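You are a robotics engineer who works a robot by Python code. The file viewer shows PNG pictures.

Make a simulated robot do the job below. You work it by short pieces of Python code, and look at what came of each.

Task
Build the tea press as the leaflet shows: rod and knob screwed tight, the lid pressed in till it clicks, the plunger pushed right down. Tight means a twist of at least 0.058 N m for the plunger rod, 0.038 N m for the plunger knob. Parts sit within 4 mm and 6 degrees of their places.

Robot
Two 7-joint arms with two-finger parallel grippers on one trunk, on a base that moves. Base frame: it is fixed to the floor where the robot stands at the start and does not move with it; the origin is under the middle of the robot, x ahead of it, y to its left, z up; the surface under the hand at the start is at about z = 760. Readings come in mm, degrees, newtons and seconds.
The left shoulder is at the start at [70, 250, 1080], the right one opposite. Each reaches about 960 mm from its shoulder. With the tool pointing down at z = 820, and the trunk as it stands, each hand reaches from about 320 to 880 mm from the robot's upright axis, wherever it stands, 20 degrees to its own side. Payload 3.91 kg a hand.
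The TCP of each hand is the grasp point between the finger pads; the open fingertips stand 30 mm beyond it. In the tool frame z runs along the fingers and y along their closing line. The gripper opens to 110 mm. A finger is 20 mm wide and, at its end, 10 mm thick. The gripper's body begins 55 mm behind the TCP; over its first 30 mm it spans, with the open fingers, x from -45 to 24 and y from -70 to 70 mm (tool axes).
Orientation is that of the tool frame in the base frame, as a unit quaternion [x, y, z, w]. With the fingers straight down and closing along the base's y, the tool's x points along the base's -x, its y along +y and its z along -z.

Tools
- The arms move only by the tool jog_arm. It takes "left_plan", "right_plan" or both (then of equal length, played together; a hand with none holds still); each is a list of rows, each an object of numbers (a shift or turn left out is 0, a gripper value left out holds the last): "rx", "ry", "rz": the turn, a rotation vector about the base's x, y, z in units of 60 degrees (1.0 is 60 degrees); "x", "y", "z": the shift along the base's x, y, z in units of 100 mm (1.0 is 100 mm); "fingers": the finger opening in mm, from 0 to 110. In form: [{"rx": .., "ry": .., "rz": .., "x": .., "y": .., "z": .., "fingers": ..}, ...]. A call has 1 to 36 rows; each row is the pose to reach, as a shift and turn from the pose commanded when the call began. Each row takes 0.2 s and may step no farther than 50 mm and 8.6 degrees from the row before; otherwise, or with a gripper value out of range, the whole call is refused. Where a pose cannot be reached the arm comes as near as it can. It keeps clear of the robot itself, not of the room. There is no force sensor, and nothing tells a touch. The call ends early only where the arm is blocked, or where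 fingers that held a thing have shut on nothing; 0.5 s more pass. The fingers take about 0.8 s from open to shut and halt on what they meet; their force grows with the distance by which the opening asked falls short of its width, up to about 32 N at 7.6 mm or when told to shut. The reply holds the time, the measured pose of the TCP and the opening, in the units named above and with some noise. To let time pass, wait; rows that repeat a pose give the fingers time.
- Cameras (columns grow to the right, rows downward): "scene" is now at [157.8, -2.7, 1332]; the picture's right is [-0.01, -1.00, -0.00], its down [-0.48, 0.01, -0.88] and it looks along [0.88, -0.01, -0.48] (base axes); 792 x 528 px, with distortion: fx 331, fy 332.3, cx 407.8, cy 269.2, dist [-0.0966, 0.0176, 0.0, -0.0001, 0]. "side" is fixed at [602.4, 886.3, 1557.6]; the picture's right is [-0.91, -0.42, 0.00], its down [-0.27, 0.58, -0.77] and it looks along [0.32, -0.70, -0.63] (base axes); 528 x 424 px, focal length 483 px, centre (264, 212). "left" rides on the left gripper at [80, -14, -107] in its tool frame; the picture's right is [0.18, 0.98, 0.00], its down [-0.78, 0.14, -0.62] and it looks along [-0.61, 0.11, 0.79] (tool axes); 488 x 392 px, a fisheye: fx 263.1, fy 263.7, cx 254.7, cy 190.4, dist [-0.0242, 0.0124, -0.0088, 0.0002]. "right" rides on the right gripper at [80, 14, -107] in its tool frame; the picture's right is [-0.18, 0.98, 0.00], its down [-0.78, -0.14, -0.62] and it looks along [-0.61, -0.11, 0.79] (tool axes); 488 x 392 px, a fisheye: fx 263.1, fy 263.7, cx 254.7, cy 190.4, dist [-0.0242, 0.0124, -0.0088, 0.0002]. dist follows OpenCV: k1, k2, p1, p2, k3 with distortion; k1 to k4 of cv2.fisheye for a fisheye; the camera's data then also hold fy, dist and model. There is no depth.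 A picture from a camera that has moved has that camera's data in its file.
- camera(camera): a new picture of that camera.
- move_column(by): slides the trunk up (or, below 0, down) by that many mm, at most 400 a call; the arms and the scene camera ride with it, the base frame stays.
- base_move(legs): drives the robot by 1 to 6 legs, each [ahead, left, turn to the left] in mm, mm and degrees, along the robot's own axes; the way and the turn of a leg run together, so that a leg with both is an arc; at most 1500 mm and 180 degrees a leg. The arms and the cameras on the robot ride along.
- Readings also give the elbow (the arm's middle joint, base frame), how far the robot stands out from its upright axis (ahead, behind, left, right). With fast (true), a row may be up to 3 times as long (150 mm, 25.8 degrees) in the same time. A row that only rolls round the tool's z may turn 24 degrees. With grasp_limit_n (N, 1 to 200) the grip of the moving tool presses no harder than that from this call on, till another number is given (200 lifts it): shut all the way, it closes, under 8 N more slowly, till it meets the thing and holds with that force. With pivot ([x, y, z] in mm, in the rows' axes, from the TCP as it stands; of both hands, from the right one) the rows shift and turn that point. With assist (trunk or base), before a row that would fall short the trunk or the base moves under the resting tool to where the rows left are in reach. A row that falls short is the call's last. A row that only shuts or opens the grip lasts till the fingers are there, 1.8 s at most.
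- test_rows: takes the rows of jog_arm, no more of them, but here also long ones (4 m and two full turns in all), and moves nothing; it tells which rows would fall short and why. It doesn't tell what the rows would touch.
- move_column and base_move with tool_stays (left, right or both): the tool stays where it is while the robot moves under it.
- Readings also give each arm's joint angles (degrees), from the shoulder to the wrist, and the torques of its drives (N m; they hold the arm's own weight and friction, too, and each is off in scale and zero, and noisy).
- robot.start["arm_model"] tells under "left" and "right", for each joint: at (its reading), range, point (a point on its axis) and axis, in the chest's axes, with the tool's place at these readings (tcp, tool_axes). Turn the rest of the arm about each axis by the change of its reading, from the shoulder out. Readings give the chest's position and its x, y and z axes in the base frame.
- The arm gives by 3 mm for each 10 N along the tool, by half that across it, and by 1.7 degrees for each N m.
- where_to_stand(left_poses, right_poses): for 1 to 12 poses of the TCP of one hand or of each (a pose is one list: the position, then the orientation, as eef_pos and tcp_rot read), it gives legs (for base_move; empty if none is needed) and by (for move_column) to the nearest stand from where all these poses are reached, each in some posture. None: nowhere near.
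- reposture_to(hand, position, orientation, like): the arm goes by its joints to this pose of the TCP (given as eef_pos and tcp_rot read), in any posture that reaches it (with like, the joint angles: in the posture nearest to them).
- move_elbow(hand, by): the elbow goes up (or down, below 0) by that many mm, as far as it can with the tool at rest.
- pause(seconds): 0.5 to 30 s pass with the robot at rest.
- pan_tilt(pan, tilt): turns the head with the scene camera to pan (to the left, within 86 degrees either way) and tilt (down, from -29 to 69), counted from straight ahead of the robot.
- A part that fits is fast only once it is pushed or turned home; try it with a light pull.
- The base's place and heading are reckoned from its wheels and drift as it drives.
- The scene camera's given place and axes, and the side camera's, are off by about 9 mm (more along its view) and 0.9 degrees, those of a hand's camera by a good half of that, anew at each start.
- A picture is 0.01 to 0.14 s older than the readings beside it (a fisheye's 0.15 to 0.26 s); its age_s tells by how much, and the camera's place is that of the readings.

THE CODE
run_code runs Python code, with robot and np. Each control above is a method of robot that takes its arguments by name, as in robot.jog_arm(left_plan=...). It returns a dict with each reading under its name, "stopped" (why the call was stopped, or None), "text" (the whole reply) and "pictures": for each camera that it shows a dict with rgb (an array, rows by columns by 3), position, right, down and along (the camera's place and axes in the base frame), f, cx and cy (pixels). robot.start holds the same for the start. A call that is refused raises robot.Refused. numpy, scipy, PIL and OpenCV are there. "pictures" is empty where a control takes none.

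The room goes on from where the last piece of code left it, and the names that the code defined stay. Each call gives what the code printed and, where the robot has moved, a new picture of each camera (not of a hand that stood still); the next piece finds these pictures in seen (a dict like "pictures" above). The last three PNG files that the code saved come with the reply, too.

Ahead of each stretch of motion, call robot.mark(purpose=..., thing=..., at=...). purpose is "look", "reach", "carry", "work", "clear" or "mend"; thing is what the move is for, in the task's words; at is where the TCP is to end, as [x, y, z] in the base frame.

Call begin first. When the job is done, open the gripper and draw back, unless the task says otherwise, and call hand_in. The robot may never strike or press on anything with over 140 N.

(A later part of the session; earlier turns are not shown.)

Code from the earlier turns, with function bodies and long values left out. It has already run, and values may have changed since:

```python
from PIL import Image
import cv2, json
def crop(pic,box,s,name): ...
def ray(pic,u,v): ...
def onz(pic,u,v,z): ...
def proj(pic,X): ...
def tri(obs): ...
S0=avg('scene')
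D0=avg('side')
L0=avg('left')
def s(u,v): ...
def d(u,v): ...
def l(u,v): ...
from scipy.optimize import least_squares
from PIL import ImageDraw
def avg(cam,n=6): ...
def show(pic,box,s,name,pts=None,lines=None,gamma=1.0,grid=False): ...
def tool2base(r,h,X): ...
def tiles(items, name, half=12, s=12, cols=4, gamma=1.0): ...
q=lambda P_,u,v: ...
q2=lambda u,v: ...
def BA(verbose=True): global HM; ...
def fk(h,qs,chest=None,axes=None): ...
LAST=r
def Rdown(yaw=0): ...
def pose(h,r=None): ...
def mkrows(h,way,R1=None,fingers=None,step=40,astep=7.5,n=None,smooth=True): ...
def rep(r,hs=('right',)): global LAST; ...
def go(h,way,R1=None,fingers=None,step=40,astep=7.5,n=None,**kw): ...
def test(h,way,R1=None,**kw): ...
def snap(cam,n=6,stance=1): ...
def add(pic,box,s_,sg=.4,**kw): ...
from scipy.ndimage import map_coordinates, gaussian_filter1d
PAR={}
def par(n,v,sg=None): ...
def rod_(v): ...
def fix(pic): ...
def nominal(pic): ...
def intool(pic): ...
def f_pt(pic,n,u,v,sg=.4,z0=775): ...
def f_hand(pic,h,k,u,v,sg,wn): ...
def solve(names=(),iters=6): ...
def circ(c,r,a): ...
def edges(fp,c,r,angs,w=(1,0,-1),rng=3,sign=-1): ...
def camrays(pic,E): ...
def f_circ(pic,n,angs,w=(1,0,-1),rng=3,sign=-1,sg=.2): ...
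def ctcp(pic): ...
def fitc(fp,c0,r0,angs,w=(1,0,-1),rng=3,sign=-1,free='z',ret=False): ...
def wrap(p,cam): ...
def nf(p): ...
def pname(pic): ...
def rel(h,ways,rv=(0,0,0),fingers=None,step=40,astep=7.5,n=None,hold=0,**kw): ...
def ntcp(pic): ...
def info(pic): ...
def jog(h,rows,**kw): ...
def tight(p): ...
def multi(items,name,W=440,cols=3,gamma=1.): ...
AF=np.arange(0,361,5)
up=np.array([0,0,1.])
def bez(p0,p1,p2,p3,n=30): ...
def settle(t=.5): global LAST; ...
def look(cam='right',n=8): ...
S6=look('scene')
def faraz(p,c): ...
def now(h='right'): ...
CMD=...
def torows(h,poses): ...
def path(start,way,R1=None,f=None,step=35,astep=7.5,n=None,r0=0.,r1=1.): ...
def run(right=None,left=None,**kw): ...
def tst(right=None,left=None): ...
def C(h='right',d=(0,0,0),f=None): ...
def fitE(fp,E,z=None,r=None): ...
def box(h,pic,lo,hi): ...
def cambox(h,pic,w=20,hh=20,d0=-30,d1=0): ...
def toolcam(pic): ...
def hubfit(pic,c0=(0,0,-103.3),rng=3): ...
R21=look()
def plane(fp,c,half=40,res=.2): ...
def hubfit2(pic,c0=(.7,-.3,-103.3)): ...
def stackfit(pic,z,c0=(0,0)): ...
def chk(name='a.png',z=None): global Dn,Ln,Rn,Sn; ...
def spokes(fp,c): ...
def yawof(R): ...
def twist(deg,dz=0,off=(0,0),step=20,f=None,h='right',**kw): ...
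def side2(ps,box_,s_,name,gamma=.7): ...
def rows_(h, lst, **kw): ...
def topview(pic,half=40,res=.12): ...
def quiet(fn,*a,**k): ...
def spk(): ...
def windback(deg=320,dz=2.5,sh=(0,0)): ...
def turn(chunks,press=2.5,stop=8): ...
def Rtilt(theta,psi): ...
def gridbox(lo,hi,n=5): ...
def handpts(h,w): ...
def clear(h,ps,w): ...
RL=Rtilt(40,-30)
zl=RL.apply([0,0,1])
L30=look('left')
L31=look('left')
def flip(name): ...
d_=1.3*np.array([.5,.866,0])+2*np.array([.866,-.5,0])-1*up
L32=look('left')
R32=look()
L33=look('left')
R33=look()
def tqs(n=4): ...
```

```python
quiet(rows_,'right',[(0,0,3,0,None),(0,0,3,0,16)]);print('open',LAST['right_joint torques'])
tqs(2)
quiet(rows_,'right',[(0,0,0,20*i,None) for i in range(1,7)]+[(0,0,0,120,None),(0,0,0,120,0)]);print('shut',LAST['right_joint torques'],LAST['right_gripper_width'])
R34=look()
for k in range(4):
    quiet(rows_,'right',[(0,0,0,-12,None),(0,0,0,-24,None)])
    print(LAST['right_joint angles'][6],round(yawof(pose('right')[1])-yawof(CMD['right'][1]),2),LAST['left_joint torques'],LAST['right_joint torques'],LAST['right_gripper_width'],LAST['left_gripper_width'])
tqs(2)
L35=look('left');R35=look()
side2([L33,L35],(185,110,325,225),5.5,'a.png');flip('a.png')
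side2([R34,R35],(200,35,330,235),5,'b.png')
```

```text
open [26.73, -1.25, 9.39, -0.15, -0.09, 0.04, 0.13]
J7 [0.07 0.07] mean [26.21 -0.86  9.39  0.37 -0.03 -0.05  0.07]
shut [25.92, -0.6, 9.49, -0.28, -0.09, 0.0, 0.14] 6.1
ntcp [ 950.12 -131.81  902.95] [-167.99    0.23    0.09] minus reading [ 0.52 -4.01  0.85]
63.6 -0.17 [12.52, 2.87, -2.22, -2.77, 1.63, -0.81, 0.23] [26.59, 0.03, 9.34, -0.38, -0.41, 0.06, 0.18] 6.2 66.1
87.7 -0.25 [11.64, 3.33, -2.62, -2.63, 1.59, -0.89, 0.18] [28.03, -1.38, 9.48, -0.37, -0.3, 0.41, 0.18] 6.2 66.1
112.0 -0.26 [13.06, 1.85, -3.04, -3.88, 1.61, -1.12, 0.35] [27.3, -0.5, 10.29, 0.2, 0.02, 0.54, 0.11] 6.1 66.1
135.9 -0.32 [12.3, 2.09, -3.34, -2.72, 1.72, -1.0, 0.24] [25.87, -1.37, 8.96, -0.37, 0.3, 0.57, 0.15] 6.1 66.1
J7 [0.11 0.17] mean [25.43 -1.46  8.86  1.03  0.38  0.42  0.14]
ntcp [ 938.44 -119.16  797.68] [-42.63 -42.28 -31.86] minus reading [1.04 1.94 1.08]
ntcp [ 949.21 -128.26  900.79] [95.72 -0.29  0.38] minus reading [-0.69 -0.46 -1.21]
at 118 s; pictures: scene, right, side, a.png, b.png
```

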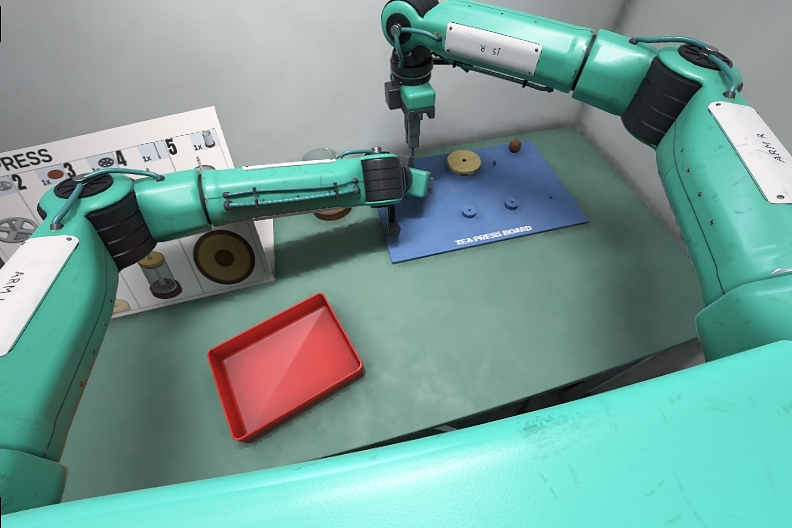

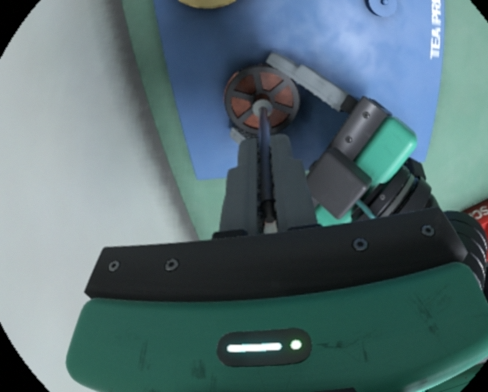

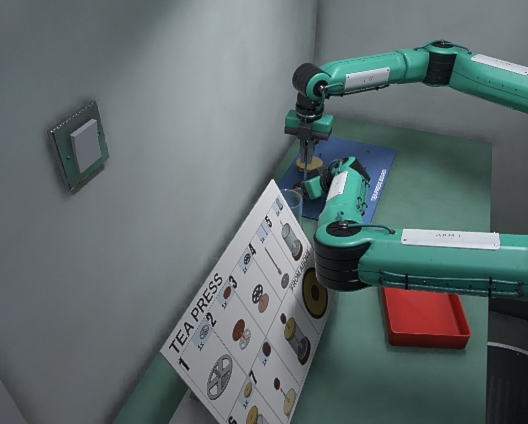

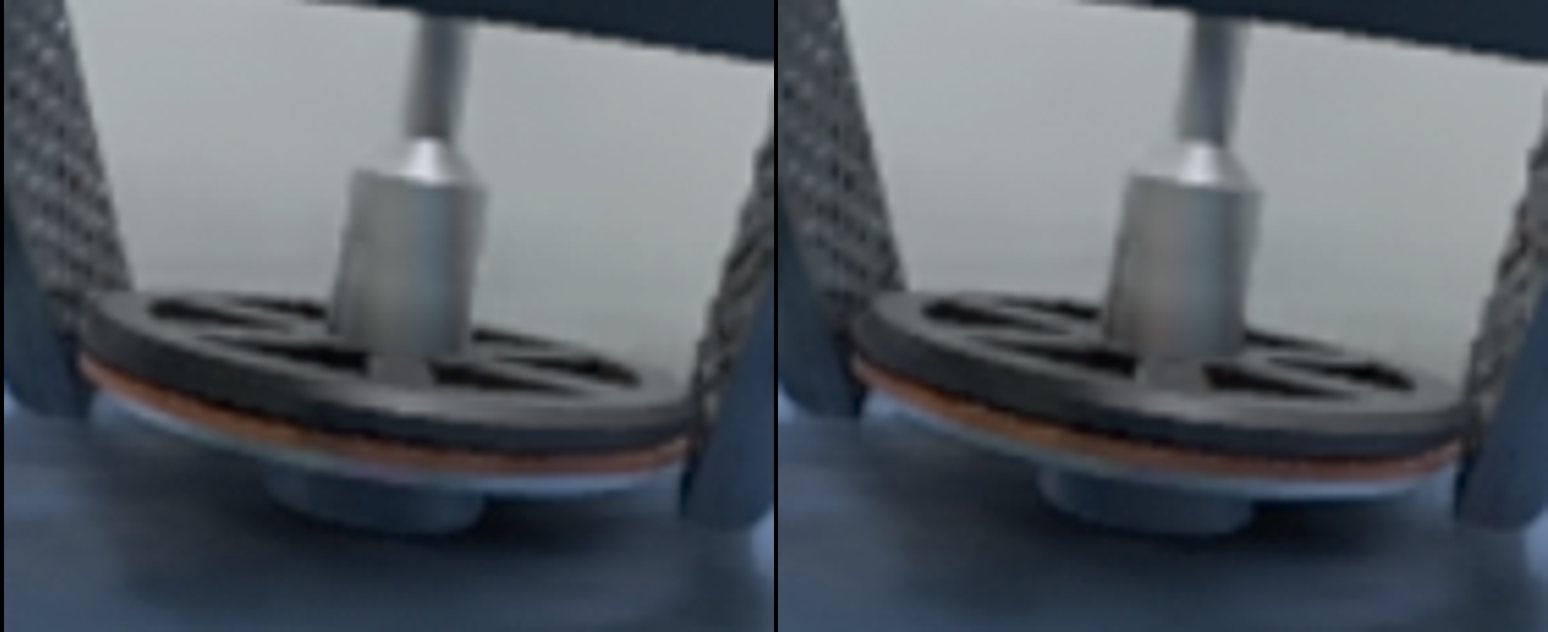

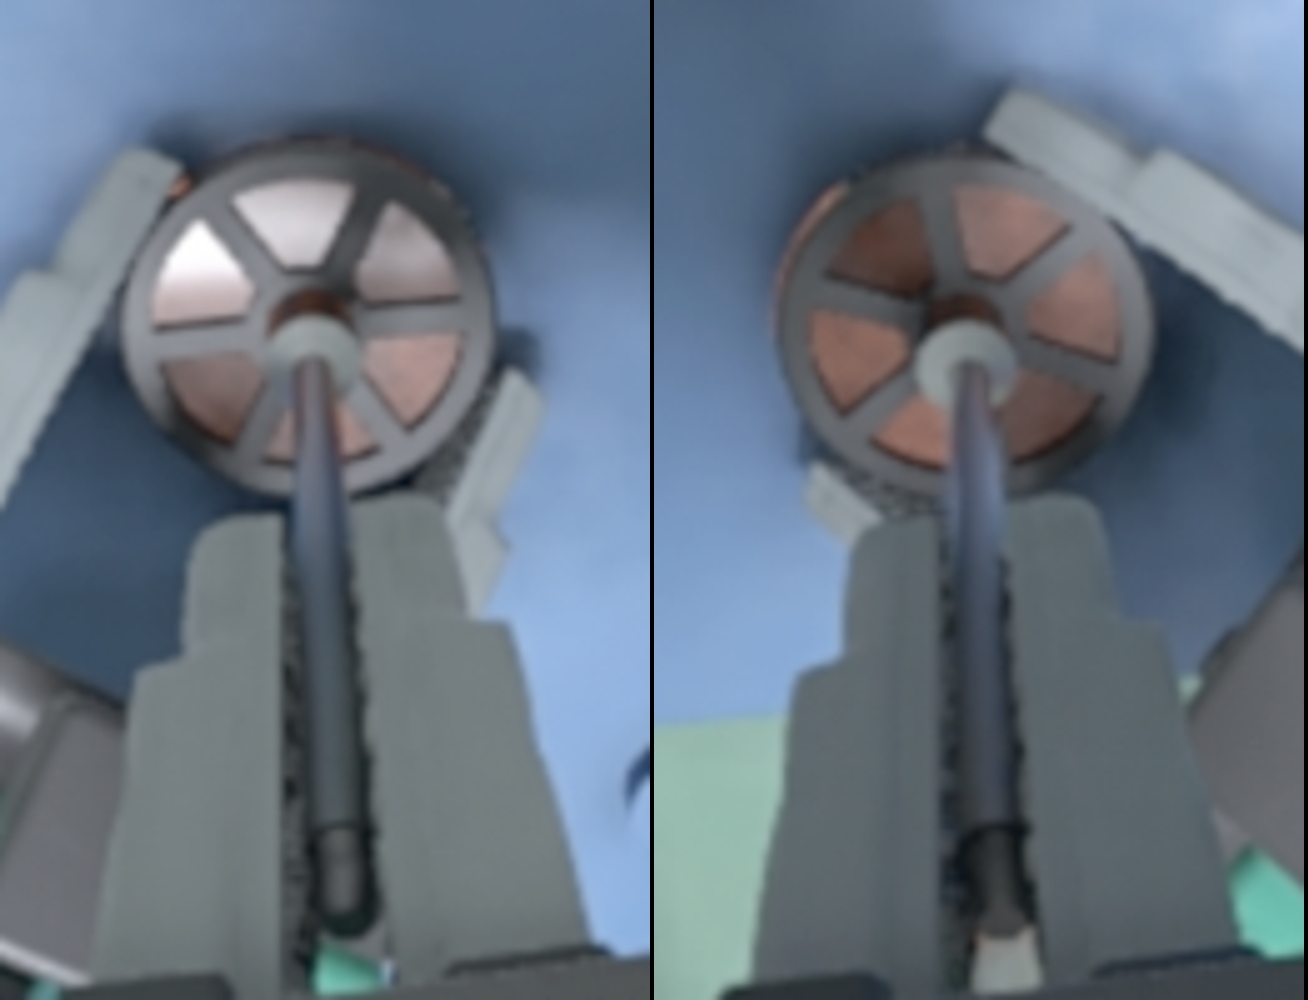

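```python
L35=look('left',20)
def reg(a,b,box_,mask=None):
    A=a['rgb'].astype(np.float32).mean(2);B=b['rgb'].astype(np.float32).mean(2)
    ys,xs=np.mgrid[box_[1]:box_[3],box_[0]:box_[2]]
    A=cv2.GaussianBlur(A,(0,0),.7);B=cv2.GaussianBlur(B,(0,0),.7);ta=A[ys,xs].ravel()
    def f(x): return map_coordinates(B,[ys.ravel()+x[1],xs.ravel()+x[0]],order=3)*x[2]+x[3]-ta
    so=least_squares(f,[.01,.01,1,0],diff_step=None,loss='soft_l1',f_scale=3);return np.r_[so.x[:2],so.fun.std()]
for a,b in ((L31,L32),(L32,L33),(L33,L35)):
    print('cone',reg(a,b,(236,185,266,201)),'plate L',reg(a,b,(208,147,238,165)),'plate R',reg(a,b,(272,153,302,172)),'rim',reg(a,b,(225,133,290,150)))
ims=[np.array(Image.fromarray(np.clip(p['rgb'][122:178,195:320].astype(float)*2.2,0,255).astype(np.uint8)).resize((1000,448),Image.BICUBIC))[::-1,::-1] for p in (L32,L33,L35)]
Image.fromarray(np.vstack(ims)).save('a.png')
```

```text
ntcp [ 938.44 -119.16  797.68] [-42.63 -42.28 -31.86] minus reading [1.04 1.94 1.08]
cone [-1.15  1.47  4.56] plate L [-1.7   0.5   4.31] plate R [-0.99  0.67  5.68] rim [0.07 0.88 4.38]
cone [-0.05  1.17 21.29] plate L [0.02 0.54 4.59] plate R [-0.43  0.95  5.45] rim [-0.58  0.95  3.9 ]
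cone [0.05 0.54 4.21] plate L [-0.09  0.73  3.86] plate R [-0.07  0.38  2.9 ] rim [-0.09  0.58  3.05]
at 118 s; pictures: a.png
```

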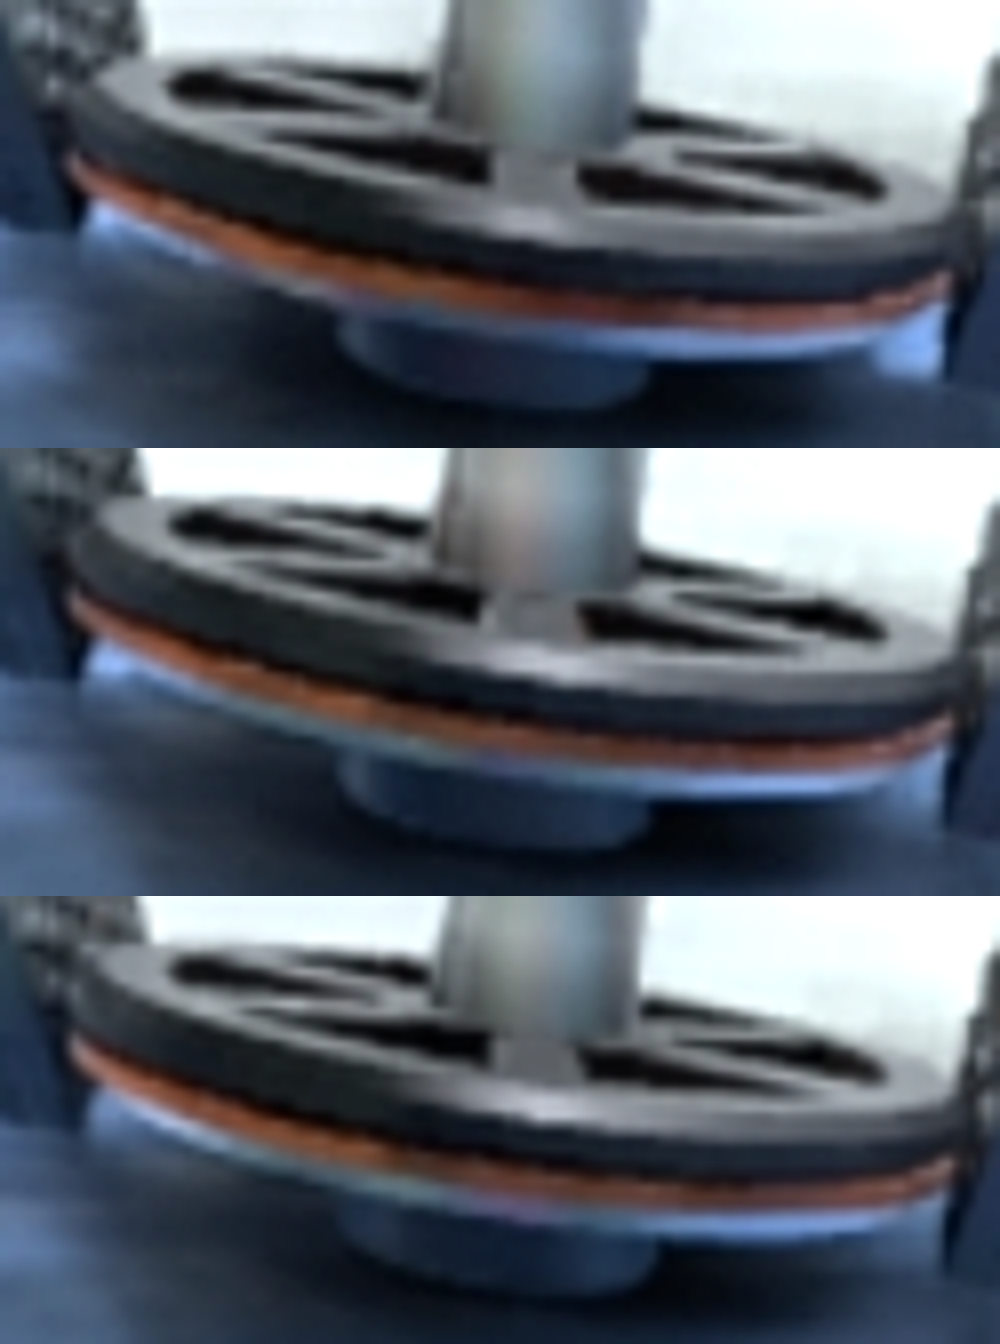

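```python
quiet(run,left=[C('left',(0,0,-3)),C('left',(0,0,-6))],right=[C(d=(0,0,-1)),C(d=(0,0,-2))]);print(LAST['left_joint torques'],LAST['right_joint torques'])
for k in range(2):
    quiet(rows_,'right',[(0,0,0,-7,None),(0,0,0,-14,None)])
    print(LAST['right_joint angles'][6],round(yawof(pose('right')[1])-yawof(CMD['right'][1]),2),LAST['left_joint torques'],LAST['right_joint torques'],LAST['right_gripper_width'],LAST['left_gripper_width'])
tqs(4)
L36=look('left',12);R36=look()
a,b=L35,L36;print('cone',reg(a,b,(236,185,266,201)),'plate L',reg(a,b,(208,147,238,165)),'plate R',reg(a,b,(272,153,302,172)),'rim',reg(a,b,(225,133,290,150)))
print(CMD['left'][0],CMD['right'][0])
```

```text
[8.87, 2.99, -6.25, -2.54, 2.65, -1.17, -0.03] [24.87, -0.73, 8.46, 0.09, 0.21, 0.21, 0.09]
149.5 -0.03 [9.08, 3.75, -6.4, -2.65, 2.52, -1.36, 0.28] [24.1, -0.3, 8.52, 0.75, 0.39, 0.64, 0.17] 6.2 66.4
163.7 -0.01 [8.53, 2.38, -6.89, -1.94, 2.61, -1.22, 0.2] [23.21, -1.74, 7.98, 0.9, 0.69, 0.48, 0.11] 6.1 66.4
J7 [0.18 0.19 0.23 0.13] mean [23.21 -1.67  7.44  0.9   0.61  0.48  0.18]
ntcp [ 939.51 -119.46  794.11] [-42.77 -42.72 -32.19] minus reading [ 3.11 -0.36  0.21]
ntcp [ 948.73 -126.86  902.96] [67.7  -0.48  0.31] minus reading [-1.27  0.54  1.06]
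cone [-0.43  3.99  8.99] plate L [-0.36  0.04 30.4 ] plate R [-17.55  -0.29  17.3 ] rim [-0.27  5.28  4.37]
[ 939.12 -118.86  780.28] [ 950.96 -127.63  900.46]
at 122 s; pictures: scene, right, side
```

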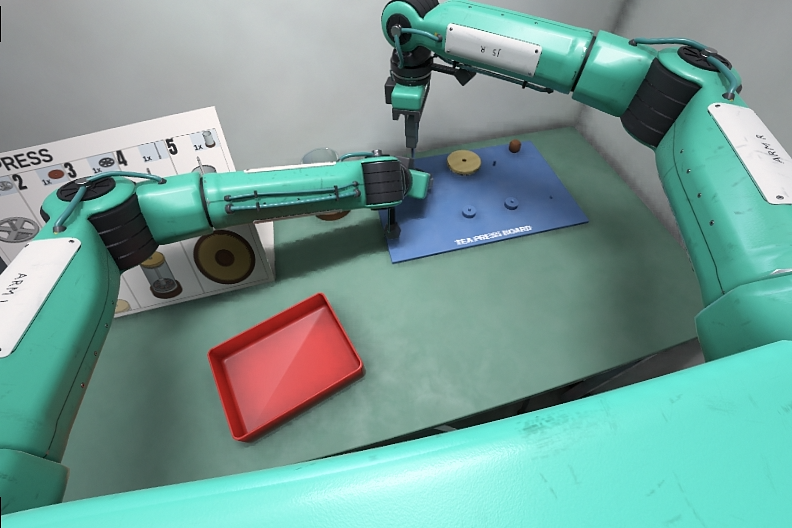

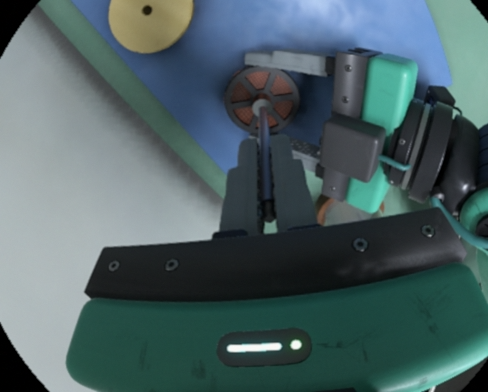

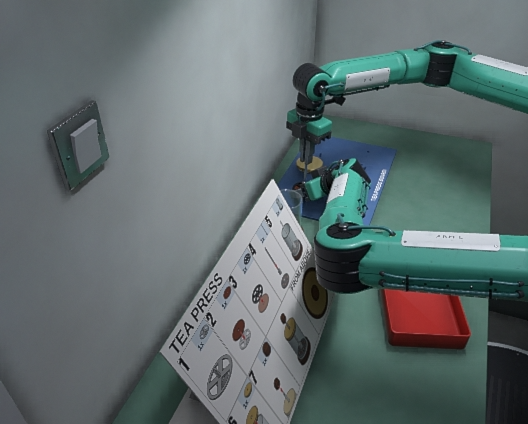

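```python
par('baseC',[932,52,778,44.5],[50]*4);par('rimC',[932,52,880,36.5],[50]*4)
b_=PAR['baseC'];r_=PAR['rimC']
multi([(fix(p),[932,52,825],95,[circ(b_,b_[3],AF),circ([*b_[:2],760.3],b_[3],AF),circ(r_,r_[3],AF)]) for p in (S6,S0,R21,L0,D0,L30)],'a.png',W=520)
RLr=Rtilt(25,0);RDY=np.array([810,52,890.])
g0=CMD['left'][0]+17*up
psL=path((g0,RL),[g0-50*zl]+bez(g0-50*zl,g0-150*zl,RDY+[-15,-50,10],RDY),RLr,r0=.2,n=14)
clear('left',psL,88)
p0=CMD['right'][0]+2*up;tg=np.array([932,52,1035.])
psR=[(p0,CMD['right'][1],None)]*3+path((p0,CMD['right'][1]),[p0+30*up]+bez(p0+30*up,p0+160*up,tg+[5,-60,30],tg),Rdown(95),r0=.15,n=11)
print(np.array([np.r_[a[0],b[0]] for a,b in zip(psR,psL)]));tst(psR,psL)
```

```text
clearance beaker, leaflet, board, wall [30.6  60.   11.43 86.47]
[[ 950.96 -127.63  902.46  932.53 -115.06  803.67]
 [ 950.96 -127.63  902.46  919.34 -107.45  816.45]
 [ 950.96 -127.63  902.46  906.16  -99.83  829.22]
 [ 950.96 -127.63  916.75  892.91  -91.67  841.58]
 [ 950.91 -127.21  945.34  879.6   -82.35  853.02]
 [ 950.39 -122.76  973.53  866.38  -71.73  863.37]
 [ 949.21 -112.45 1000.07  853.43  -59.76  872.53]
 [ 947.24  -95.18 1022.61  841.03  -46.34  880.32]
 [ 944.64  -71.93 1038.85  829.57  -31.36  886.54]
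 [ 941.69  -45.05 1047.87  819.61  -14.76  890.97]
 [ 938.67  -16.81 1050.67  811.93    3.37  893.39]
 [ 935.77   11.48 1048.08  807.64   22.73  893.61]
 [ 933.14   38.93 1040.66  807.9    42.44  891.67]
 [ 932.     52.   1035.    810.     52.    890.  ]]
every row is in reach
at 122 s; pictures: scene, side, a.png
```

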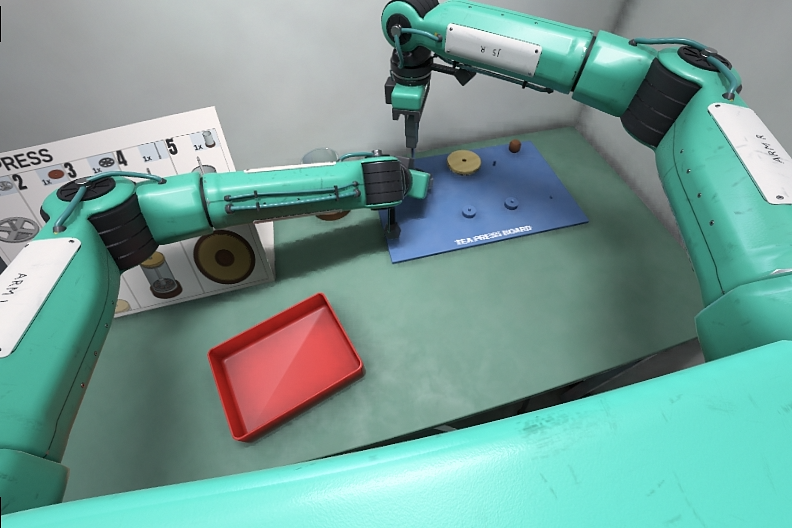

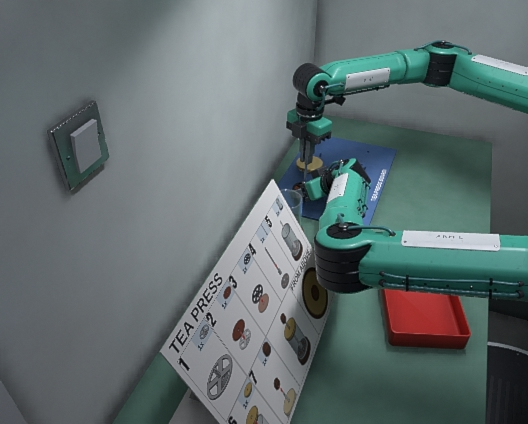

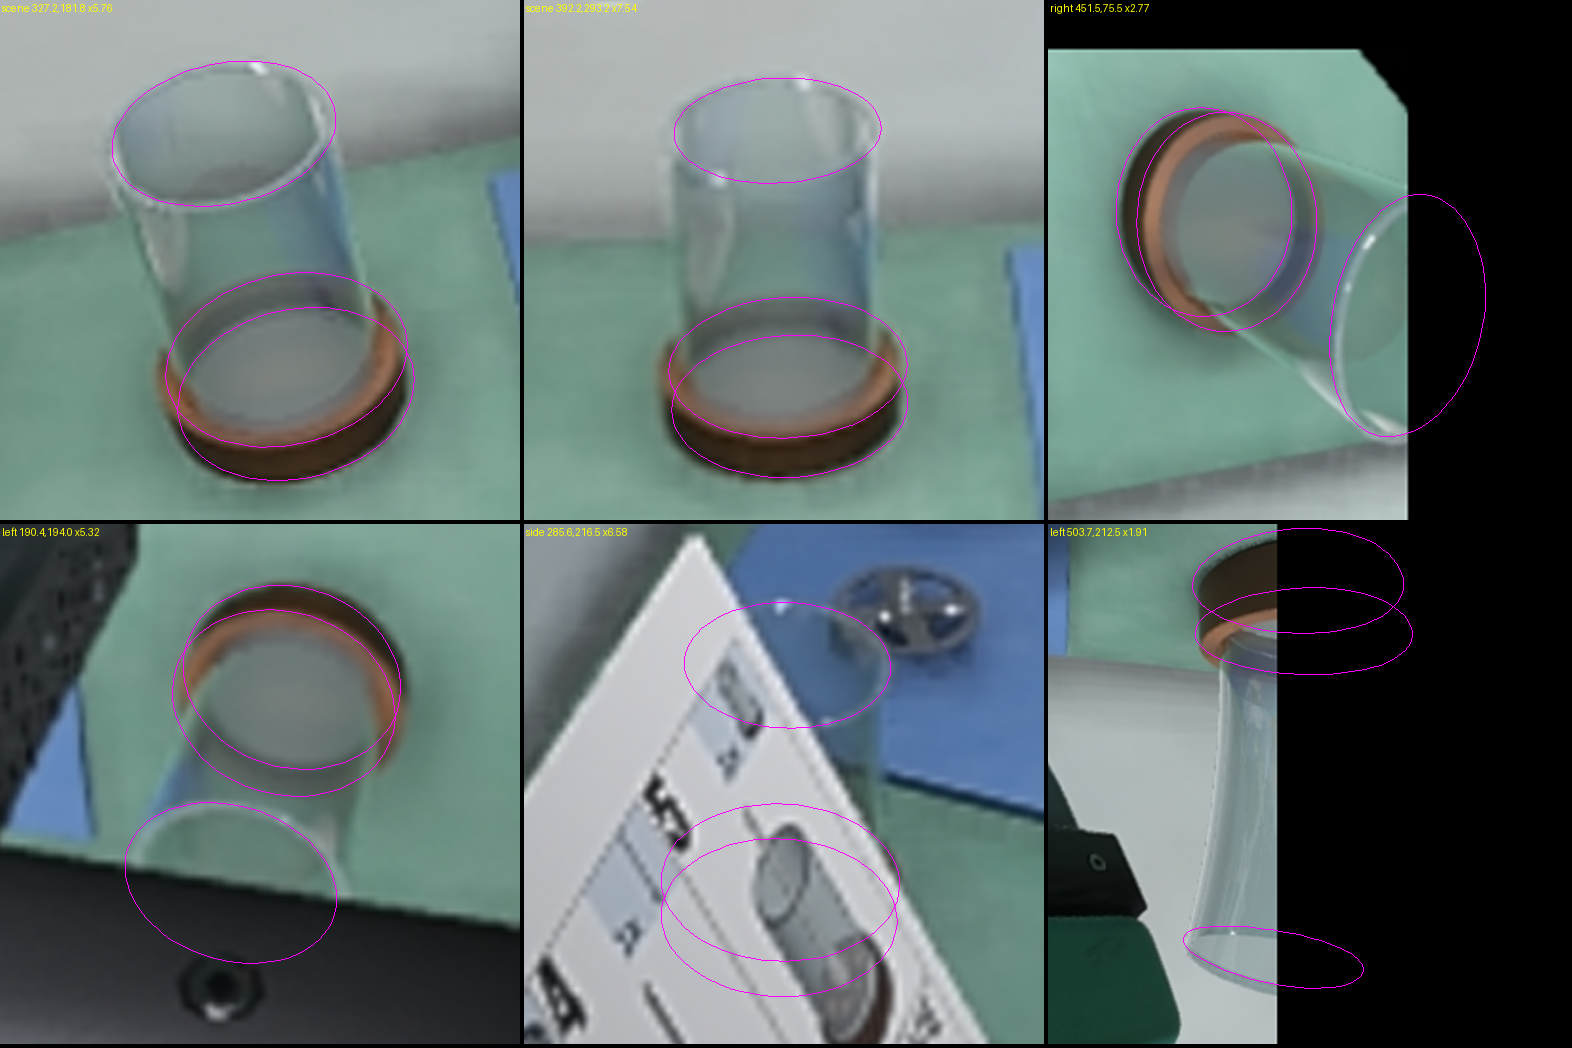

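```python
robot.mark(purpose='clear',thing='filter stack',at=[810,54,890])
run(left=[C('left',(0,0,7)),C('left',(0,0,13)),C('left',(0,0,13)),C('left',(0,0,13),86)],right=[C(d=(0,0,.5))]+[C(d=(0,0,1))]*3)
assert LAST['left_gripper_width']>80
BK=np.array([932,54.3]);RDY=np.array([808,54,890.])
g0=CMD['left'][0]
psL=path((g0,RL),[g0-52*zl]+bez(g0-52*zl,g0-150*zl,RDY+[-15,-50,10],RDY),RLr,r0=.2,n=15)
psL=[(p,R,36 if i>4 else None) for i,(p,R,f) in enumerate(psL)]
p0=CMD['right'][0];tg=np.array([932,54.3,1030.])
psR=[(p0,CMD['right'][1],None)]*2+[(p0+4*up,CMD['right'][1],None)]+path((p0+4*up,CMD['right'][1]),[p0+30*up]+bez(p0+30*up,p0+160*up,tg+[5,-60,30],tg),Rdown(90),r0=.15,n=12)
robot.mark(purpose='carry',thing='plunger, into the beaker',at=[932,54,905])
run(psR,psL);settle()
R40=look();L40=look('left');S40=look('scene');D40=snap('side')
r_[:2]=b_[:2]=BK
multi([(nf(p) if p is not D40 else fix(p),[932,54,885],60,[circ(r_,r_[3],AF)]) for p in (R40,L40,S40,D40)],'a.png',W=700,cols=2)
```

```text
t 123.4 stopped None out [748.0, 290.0, 371.0, 486.0] chest [266.2, -0.1, 1080.5]
right [ 950.1 -129.1  902.1] yaw,ry,rx [67.67 -0.22  0.29] w 6.1 q [89.2, 26.4, -86.4, 78.1, -91.5, 92.5, 164.2] elb [698.7, -407.8, 1075.5] tq [23.41, -1.08, 8.36, 0.99, 0.32, -0.02, 0.09]
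left [ 937.9 -120.1  794.7] yaw,ry,rx [-42.04 -41.64 -30.83] w 86.4 q [80.2, 10.1, -101.5, 87.5, 31.5, -50.5, 72.9] elb [721.7, 303.9, 1007.5] tq [22.48, 0.45, 7.23, -1.46, 0.03, -0.22, 0.27]
t 127.4 stopped None out [728.0, 290.0, 484.0, 326.0] chest [267.0, 1.6, 1080.1]
right [ 934.9   54.9 1030.1] yaw,ry,rx [89.68  0.08  0.08] w 6.1 q [101.2, 3.2, -85.7, 61.3, -82.5, 99.4, 149.7] elb [725.2, -249.2, 1158.6] tq [27.61, 0.12, 9.39, -1.04, 0.1, 0.12, 0.12]
left [805.7  52.5 889.8] yaw,ry,rx [ -0.52 -64.93  -0.6 ] w 36.0 q [81.5, 26.6, -101.3, 128.1, 11.0, -98.6, 101.9] elb [690.3, 412.9, 1019.5] tq [19.87, 1.02, 7.05, 0.63, -0.78, -0.33, 0.39]
ntcp [ 931.03   55.27 1030.79] [89.73  0.16  0.14] minus reading [-3.87  0.27  0.69]
ntcp [805.79  55.17 889.52] [ -0.35 -65.11  -0.46] minus reading [-0.01  2.57 -0.08]
at 128 s; pictures: scene, right, left, side, a.png
```

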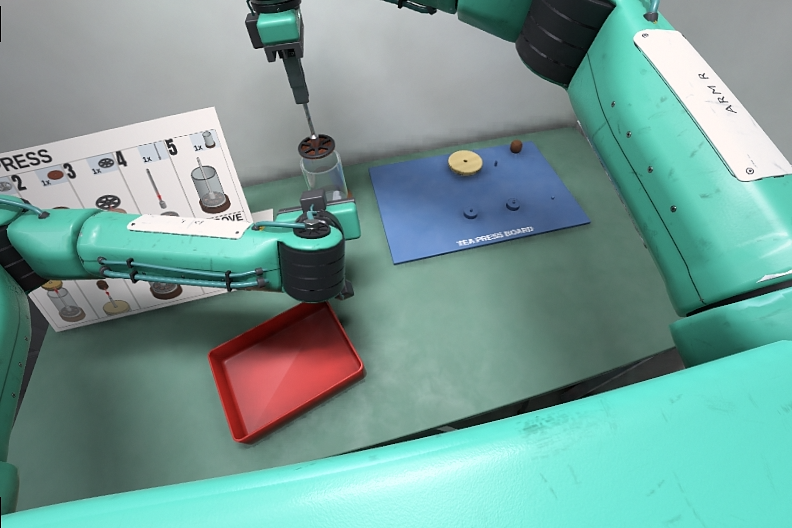

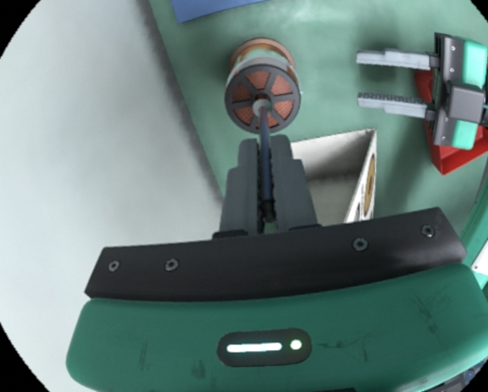

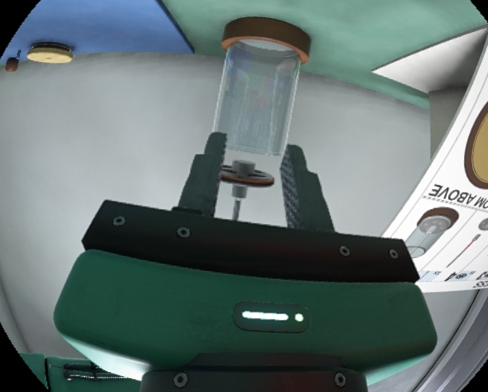

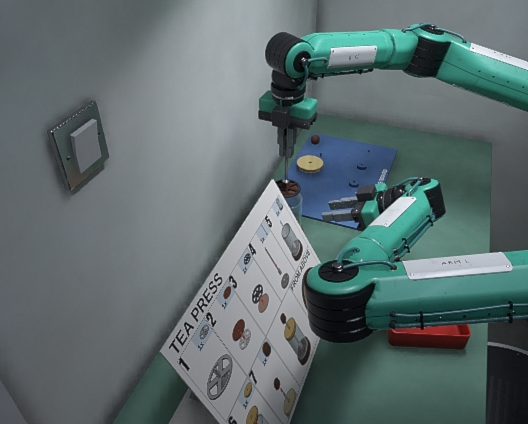

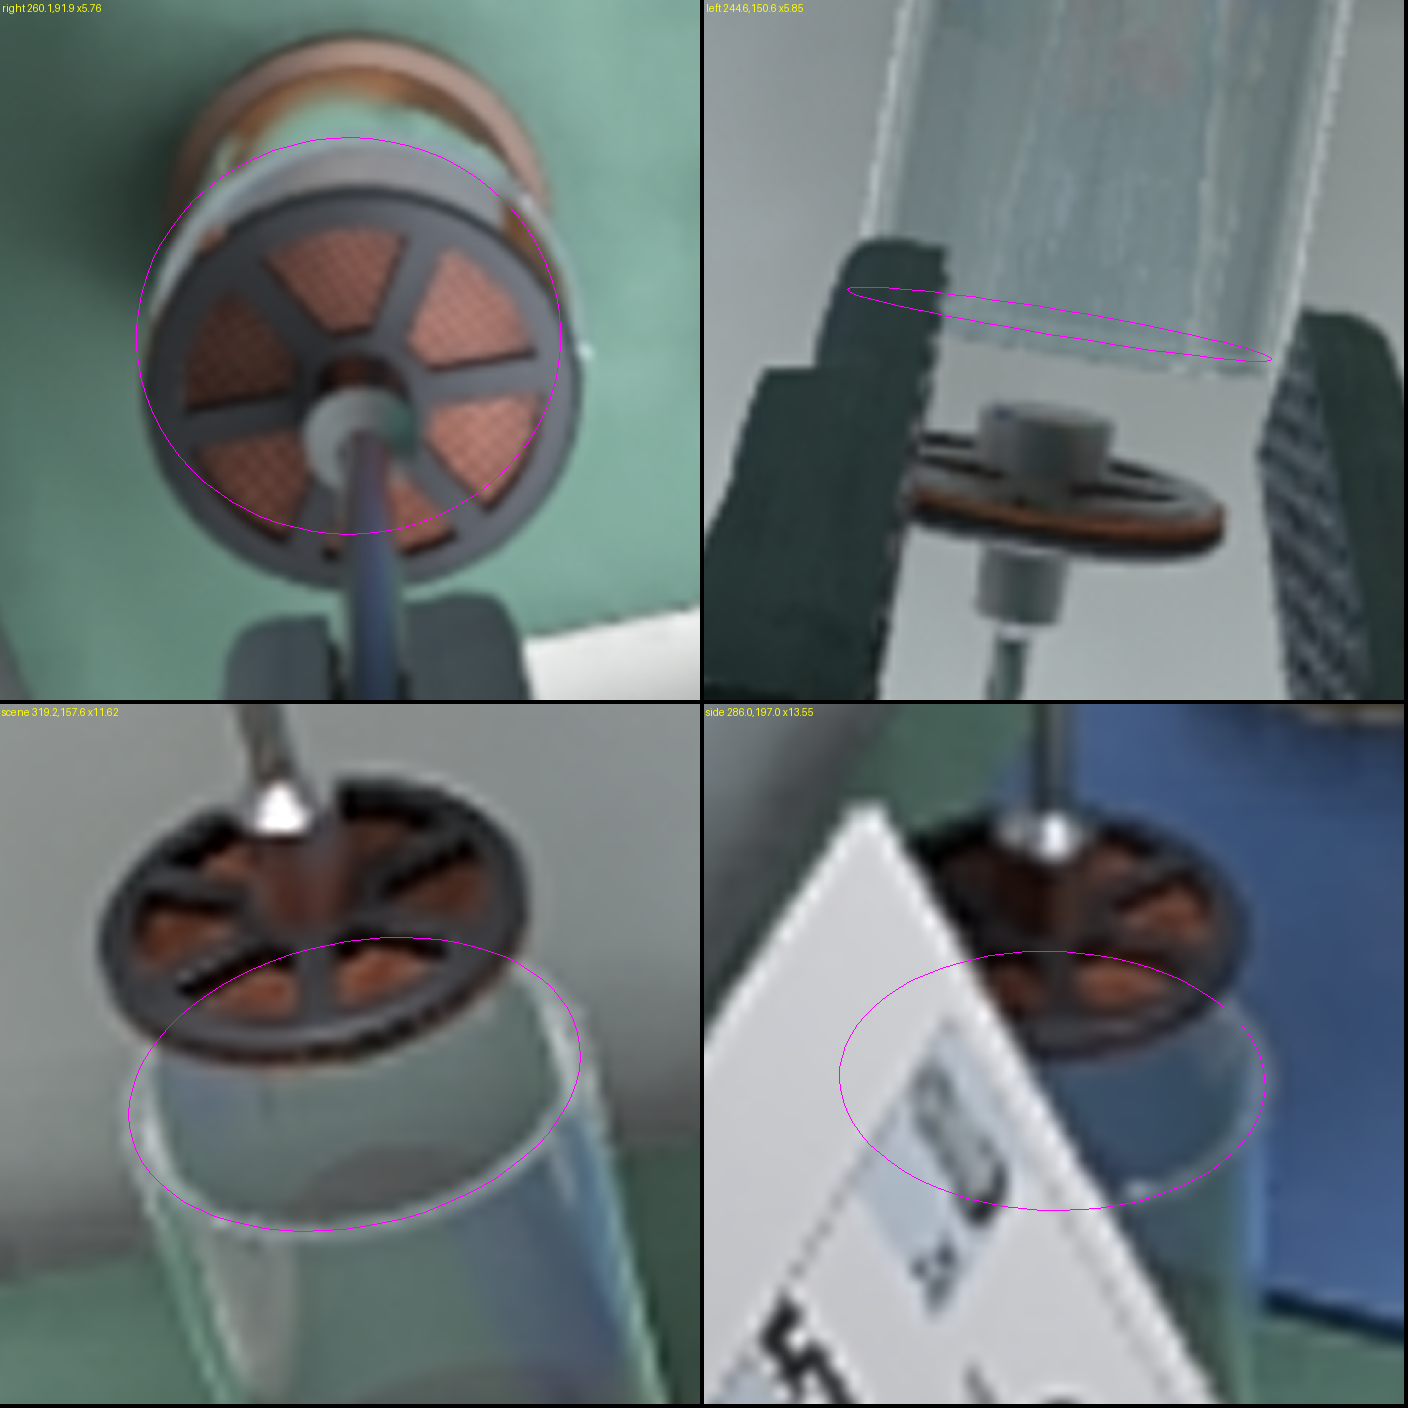

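```python
def vplane(fp,c,hw=50,z0=-40,z1=60,res=.1):
    # upright plane through c, square to the camera's line of sight; picture right = the viewer's right
    d=np.array(c[:2])-fp['position'][:2];d/=np.linalg.norm(d);rt=np.array([d[1],-d[0],0])
    gs=np.arange(-hw,hw+1e-6,res);gz=np.arange(z1,z0-1e-6,-res);Z,Sx=np.meshgrid(gz,gs,indexing='ij')
    q_=proj(fp,np.array(c)+Sx.reshape(-1,1)*rt+Z.reshape(-1,1)*up).astype(np.float32)
    return cv2.remap(fp['rgb'],q_[:,0].reshape(Z.shape),q_[:,1].reshape(Z.shape),cv2.INTER_CUBIC),gs,gz+c[2]
def vsave(V,name,gamma=.8):
    im,gs,gz=V;I=Image.fromarray((255*(im/255.)**gamma).astype(np.uint8));dr=ImageDraw.Draw(I)
    for i,z in enumerate(gz):
        if abs(z/10-round(z/10))<abs(gz[1]-gz[0])/20: dr.line([0,i,14,i],fill=(255,0,0));dr.text((16,i-5),'%d'%round(z),fill=(255,0,0))
    for j,s_ in enumerate(gs):
        if abs(s_/10-round(s_/10))<abs(gs[1]-gs[0])/20: dr.line([j,0,j,14],fill=(255,0,0));dr.text((j+2,14),'%d'%round(s_),fill=(255,0,0))
    I.save(name)
def vedge(V,z,s0,sign,rng=3,dz=2,w=(1,1,1)):
    im,gs,gz=V;pr=(im[abs(gz-z)<=dz].astype(float)@np.array(w,float)).mean(0);g=sign*gaussian_filter1d(pr,.4/(gs[1]-gs[0]),order=1);g[abs(gs-s0)>rng]=-1e9;return round(float(gs[np.argmax(g)]),2)
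V=vplane(nf(L40),[932,54.3,880]);vsave(V,'a.png')
for z in (850,860,868): print('glass',z,vedge(V,z,-38,1),vedge(V,z,38,-1))
print('foot',vedge(V,899,-11,-1),vedge(V,899,11,1),'hub',vedge(V,926,-8,-1),vedge(V,926,8,1))
T=toolcam(R40)
sc=fitc(T,[0,0,-120],33.7,np.r_[20:100:5,260:341:5],w=(0,1,0),sign=1,free='r');print('stack top face',sc)
im,g=plane(T,[0,0,-148.5],45,.1);I=Image.fromarray(im);dr=ImageDraw.Draw(I)
for rr in (35,37.5): dr.ellipse([450-rr*10,450-rr*10,450+rr*10,450+rr*10],outline=(255,0,255))
I.save('b.png')
```

```text
glass 850 -39.6 36.4
glass 860 -39.4 36.2
glass 868 -39.7 36.5
foot -12.0 11.1 hub -8.1 7.0
stack top face [  -1.23    0.28 -120.     33.79    0.03]
at 128 s; pictures: a.png, b.png
```

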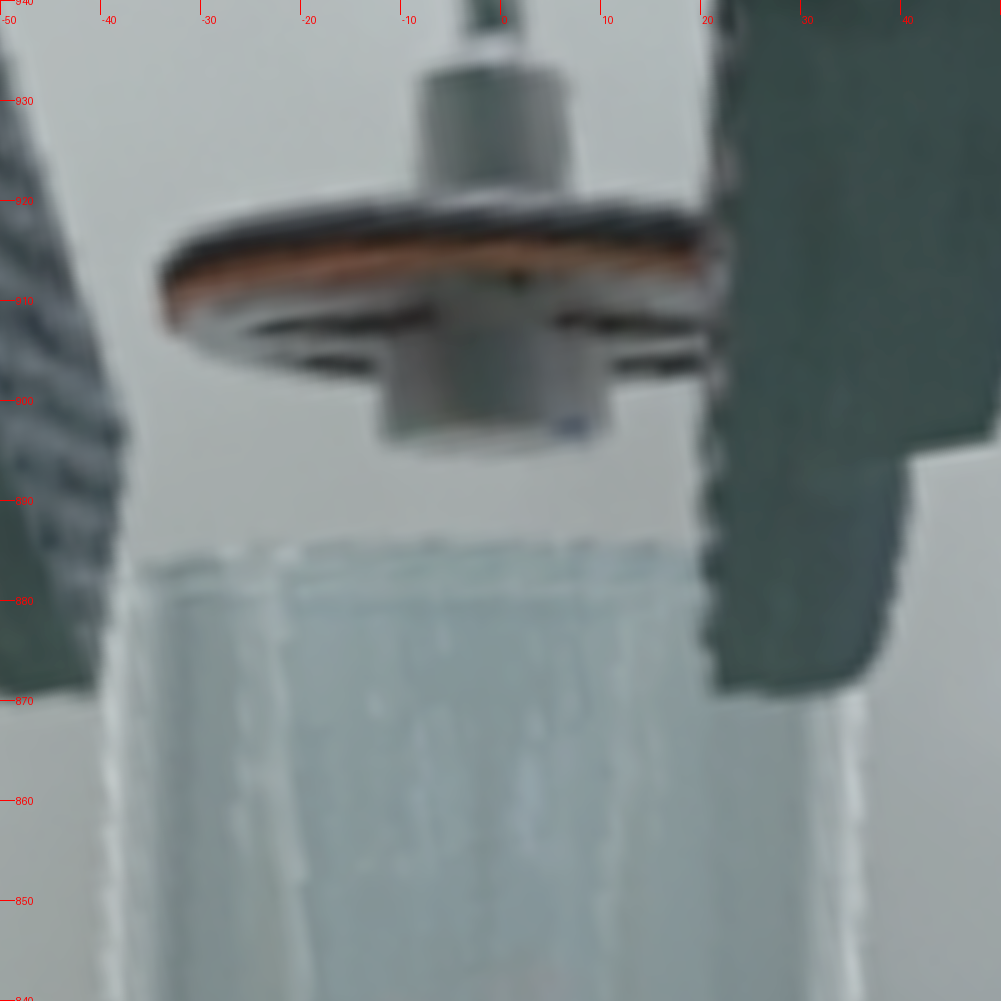

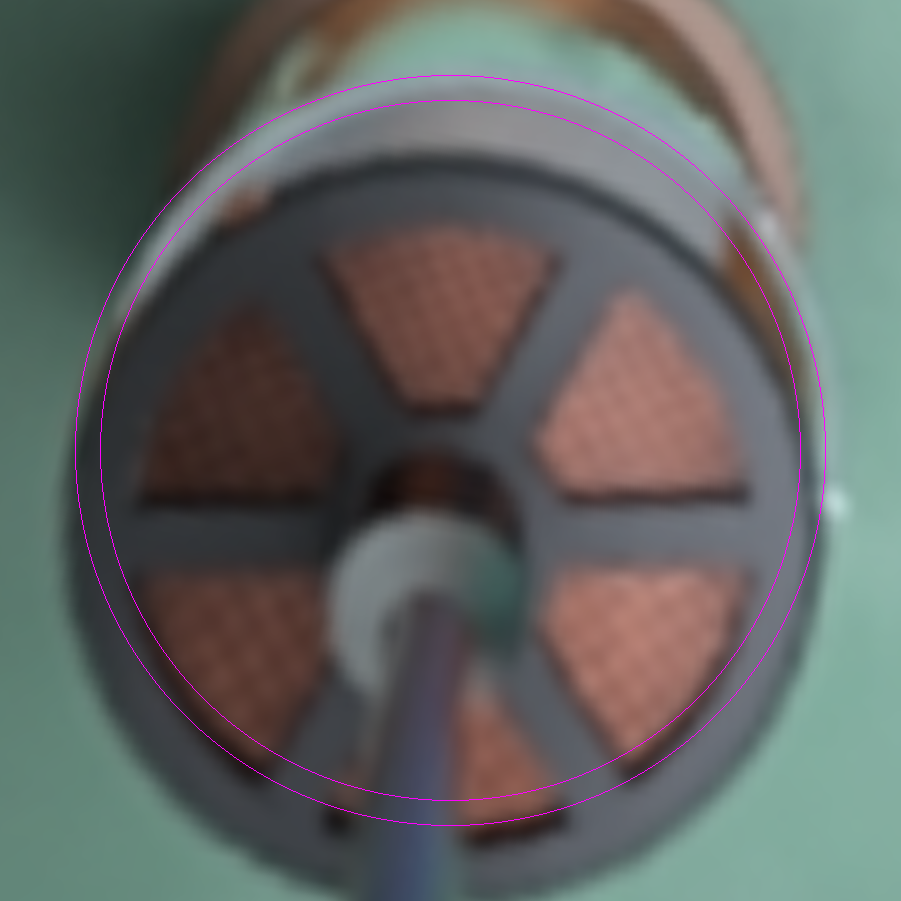

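```python
run([C(d=(-1.1,1.0,z)) for z in (-5,-13,-20,-23)]);settle()
R41=look();L41=look('left')
V=vplane(nf(L41),[932,54.3,880]);vsave(V,'a.png')
for z in (850,865): print('glass',z,vedge(V,z,-38,1),vedge(V,z,38,-1))
print('hub',vedge(V,903,-8,-1),vedge(V,903,8,1))
T=toolcam(R41)
im,g=plane(T,[0,0,-125.5],45,.1);I=Image.fromarray(im);dr=ImageDraw.Draw(I)
for rr in (37.5,): dr.ellipse([450-rr*10,450-rr*10,450+rr*10,450+rr*10],outline=(255,0,255))
I.save('b.png')
```

```text
t 129.2 stopped None out [724.0, 290.0, 484.0, 329.0] chest [267.0, 1.7, 1080.0]
right [ 929.9   56.9 1006.6] yaw,ry,rx [89.68  0.08  0.08] w 6.1 q [99.4, 3.7, -86.6, 63.5, -83.3, 97.5, 150.9] elb [726.4, -257.2, 1147.9] tq [27.72, 0.23, 9.05, -0.75, -0.14, -0.08, 0.03]
ntcp [ 928.69   56.34 1006.23] [89.69  0.21  0.18] minus reading [-1.41 -0.36 -0.67]
ntcp [805.79  55.17 889.52] [ -0.35 -65.11  -0.46] minus reading [-0.01  2.57 -0.08]
glass 850 -39.5 36.4
glass 865 -39.5 35.9
hub -10.4 5.1
at 130 s; pictures: scene, right, side, a.png, b.png
```

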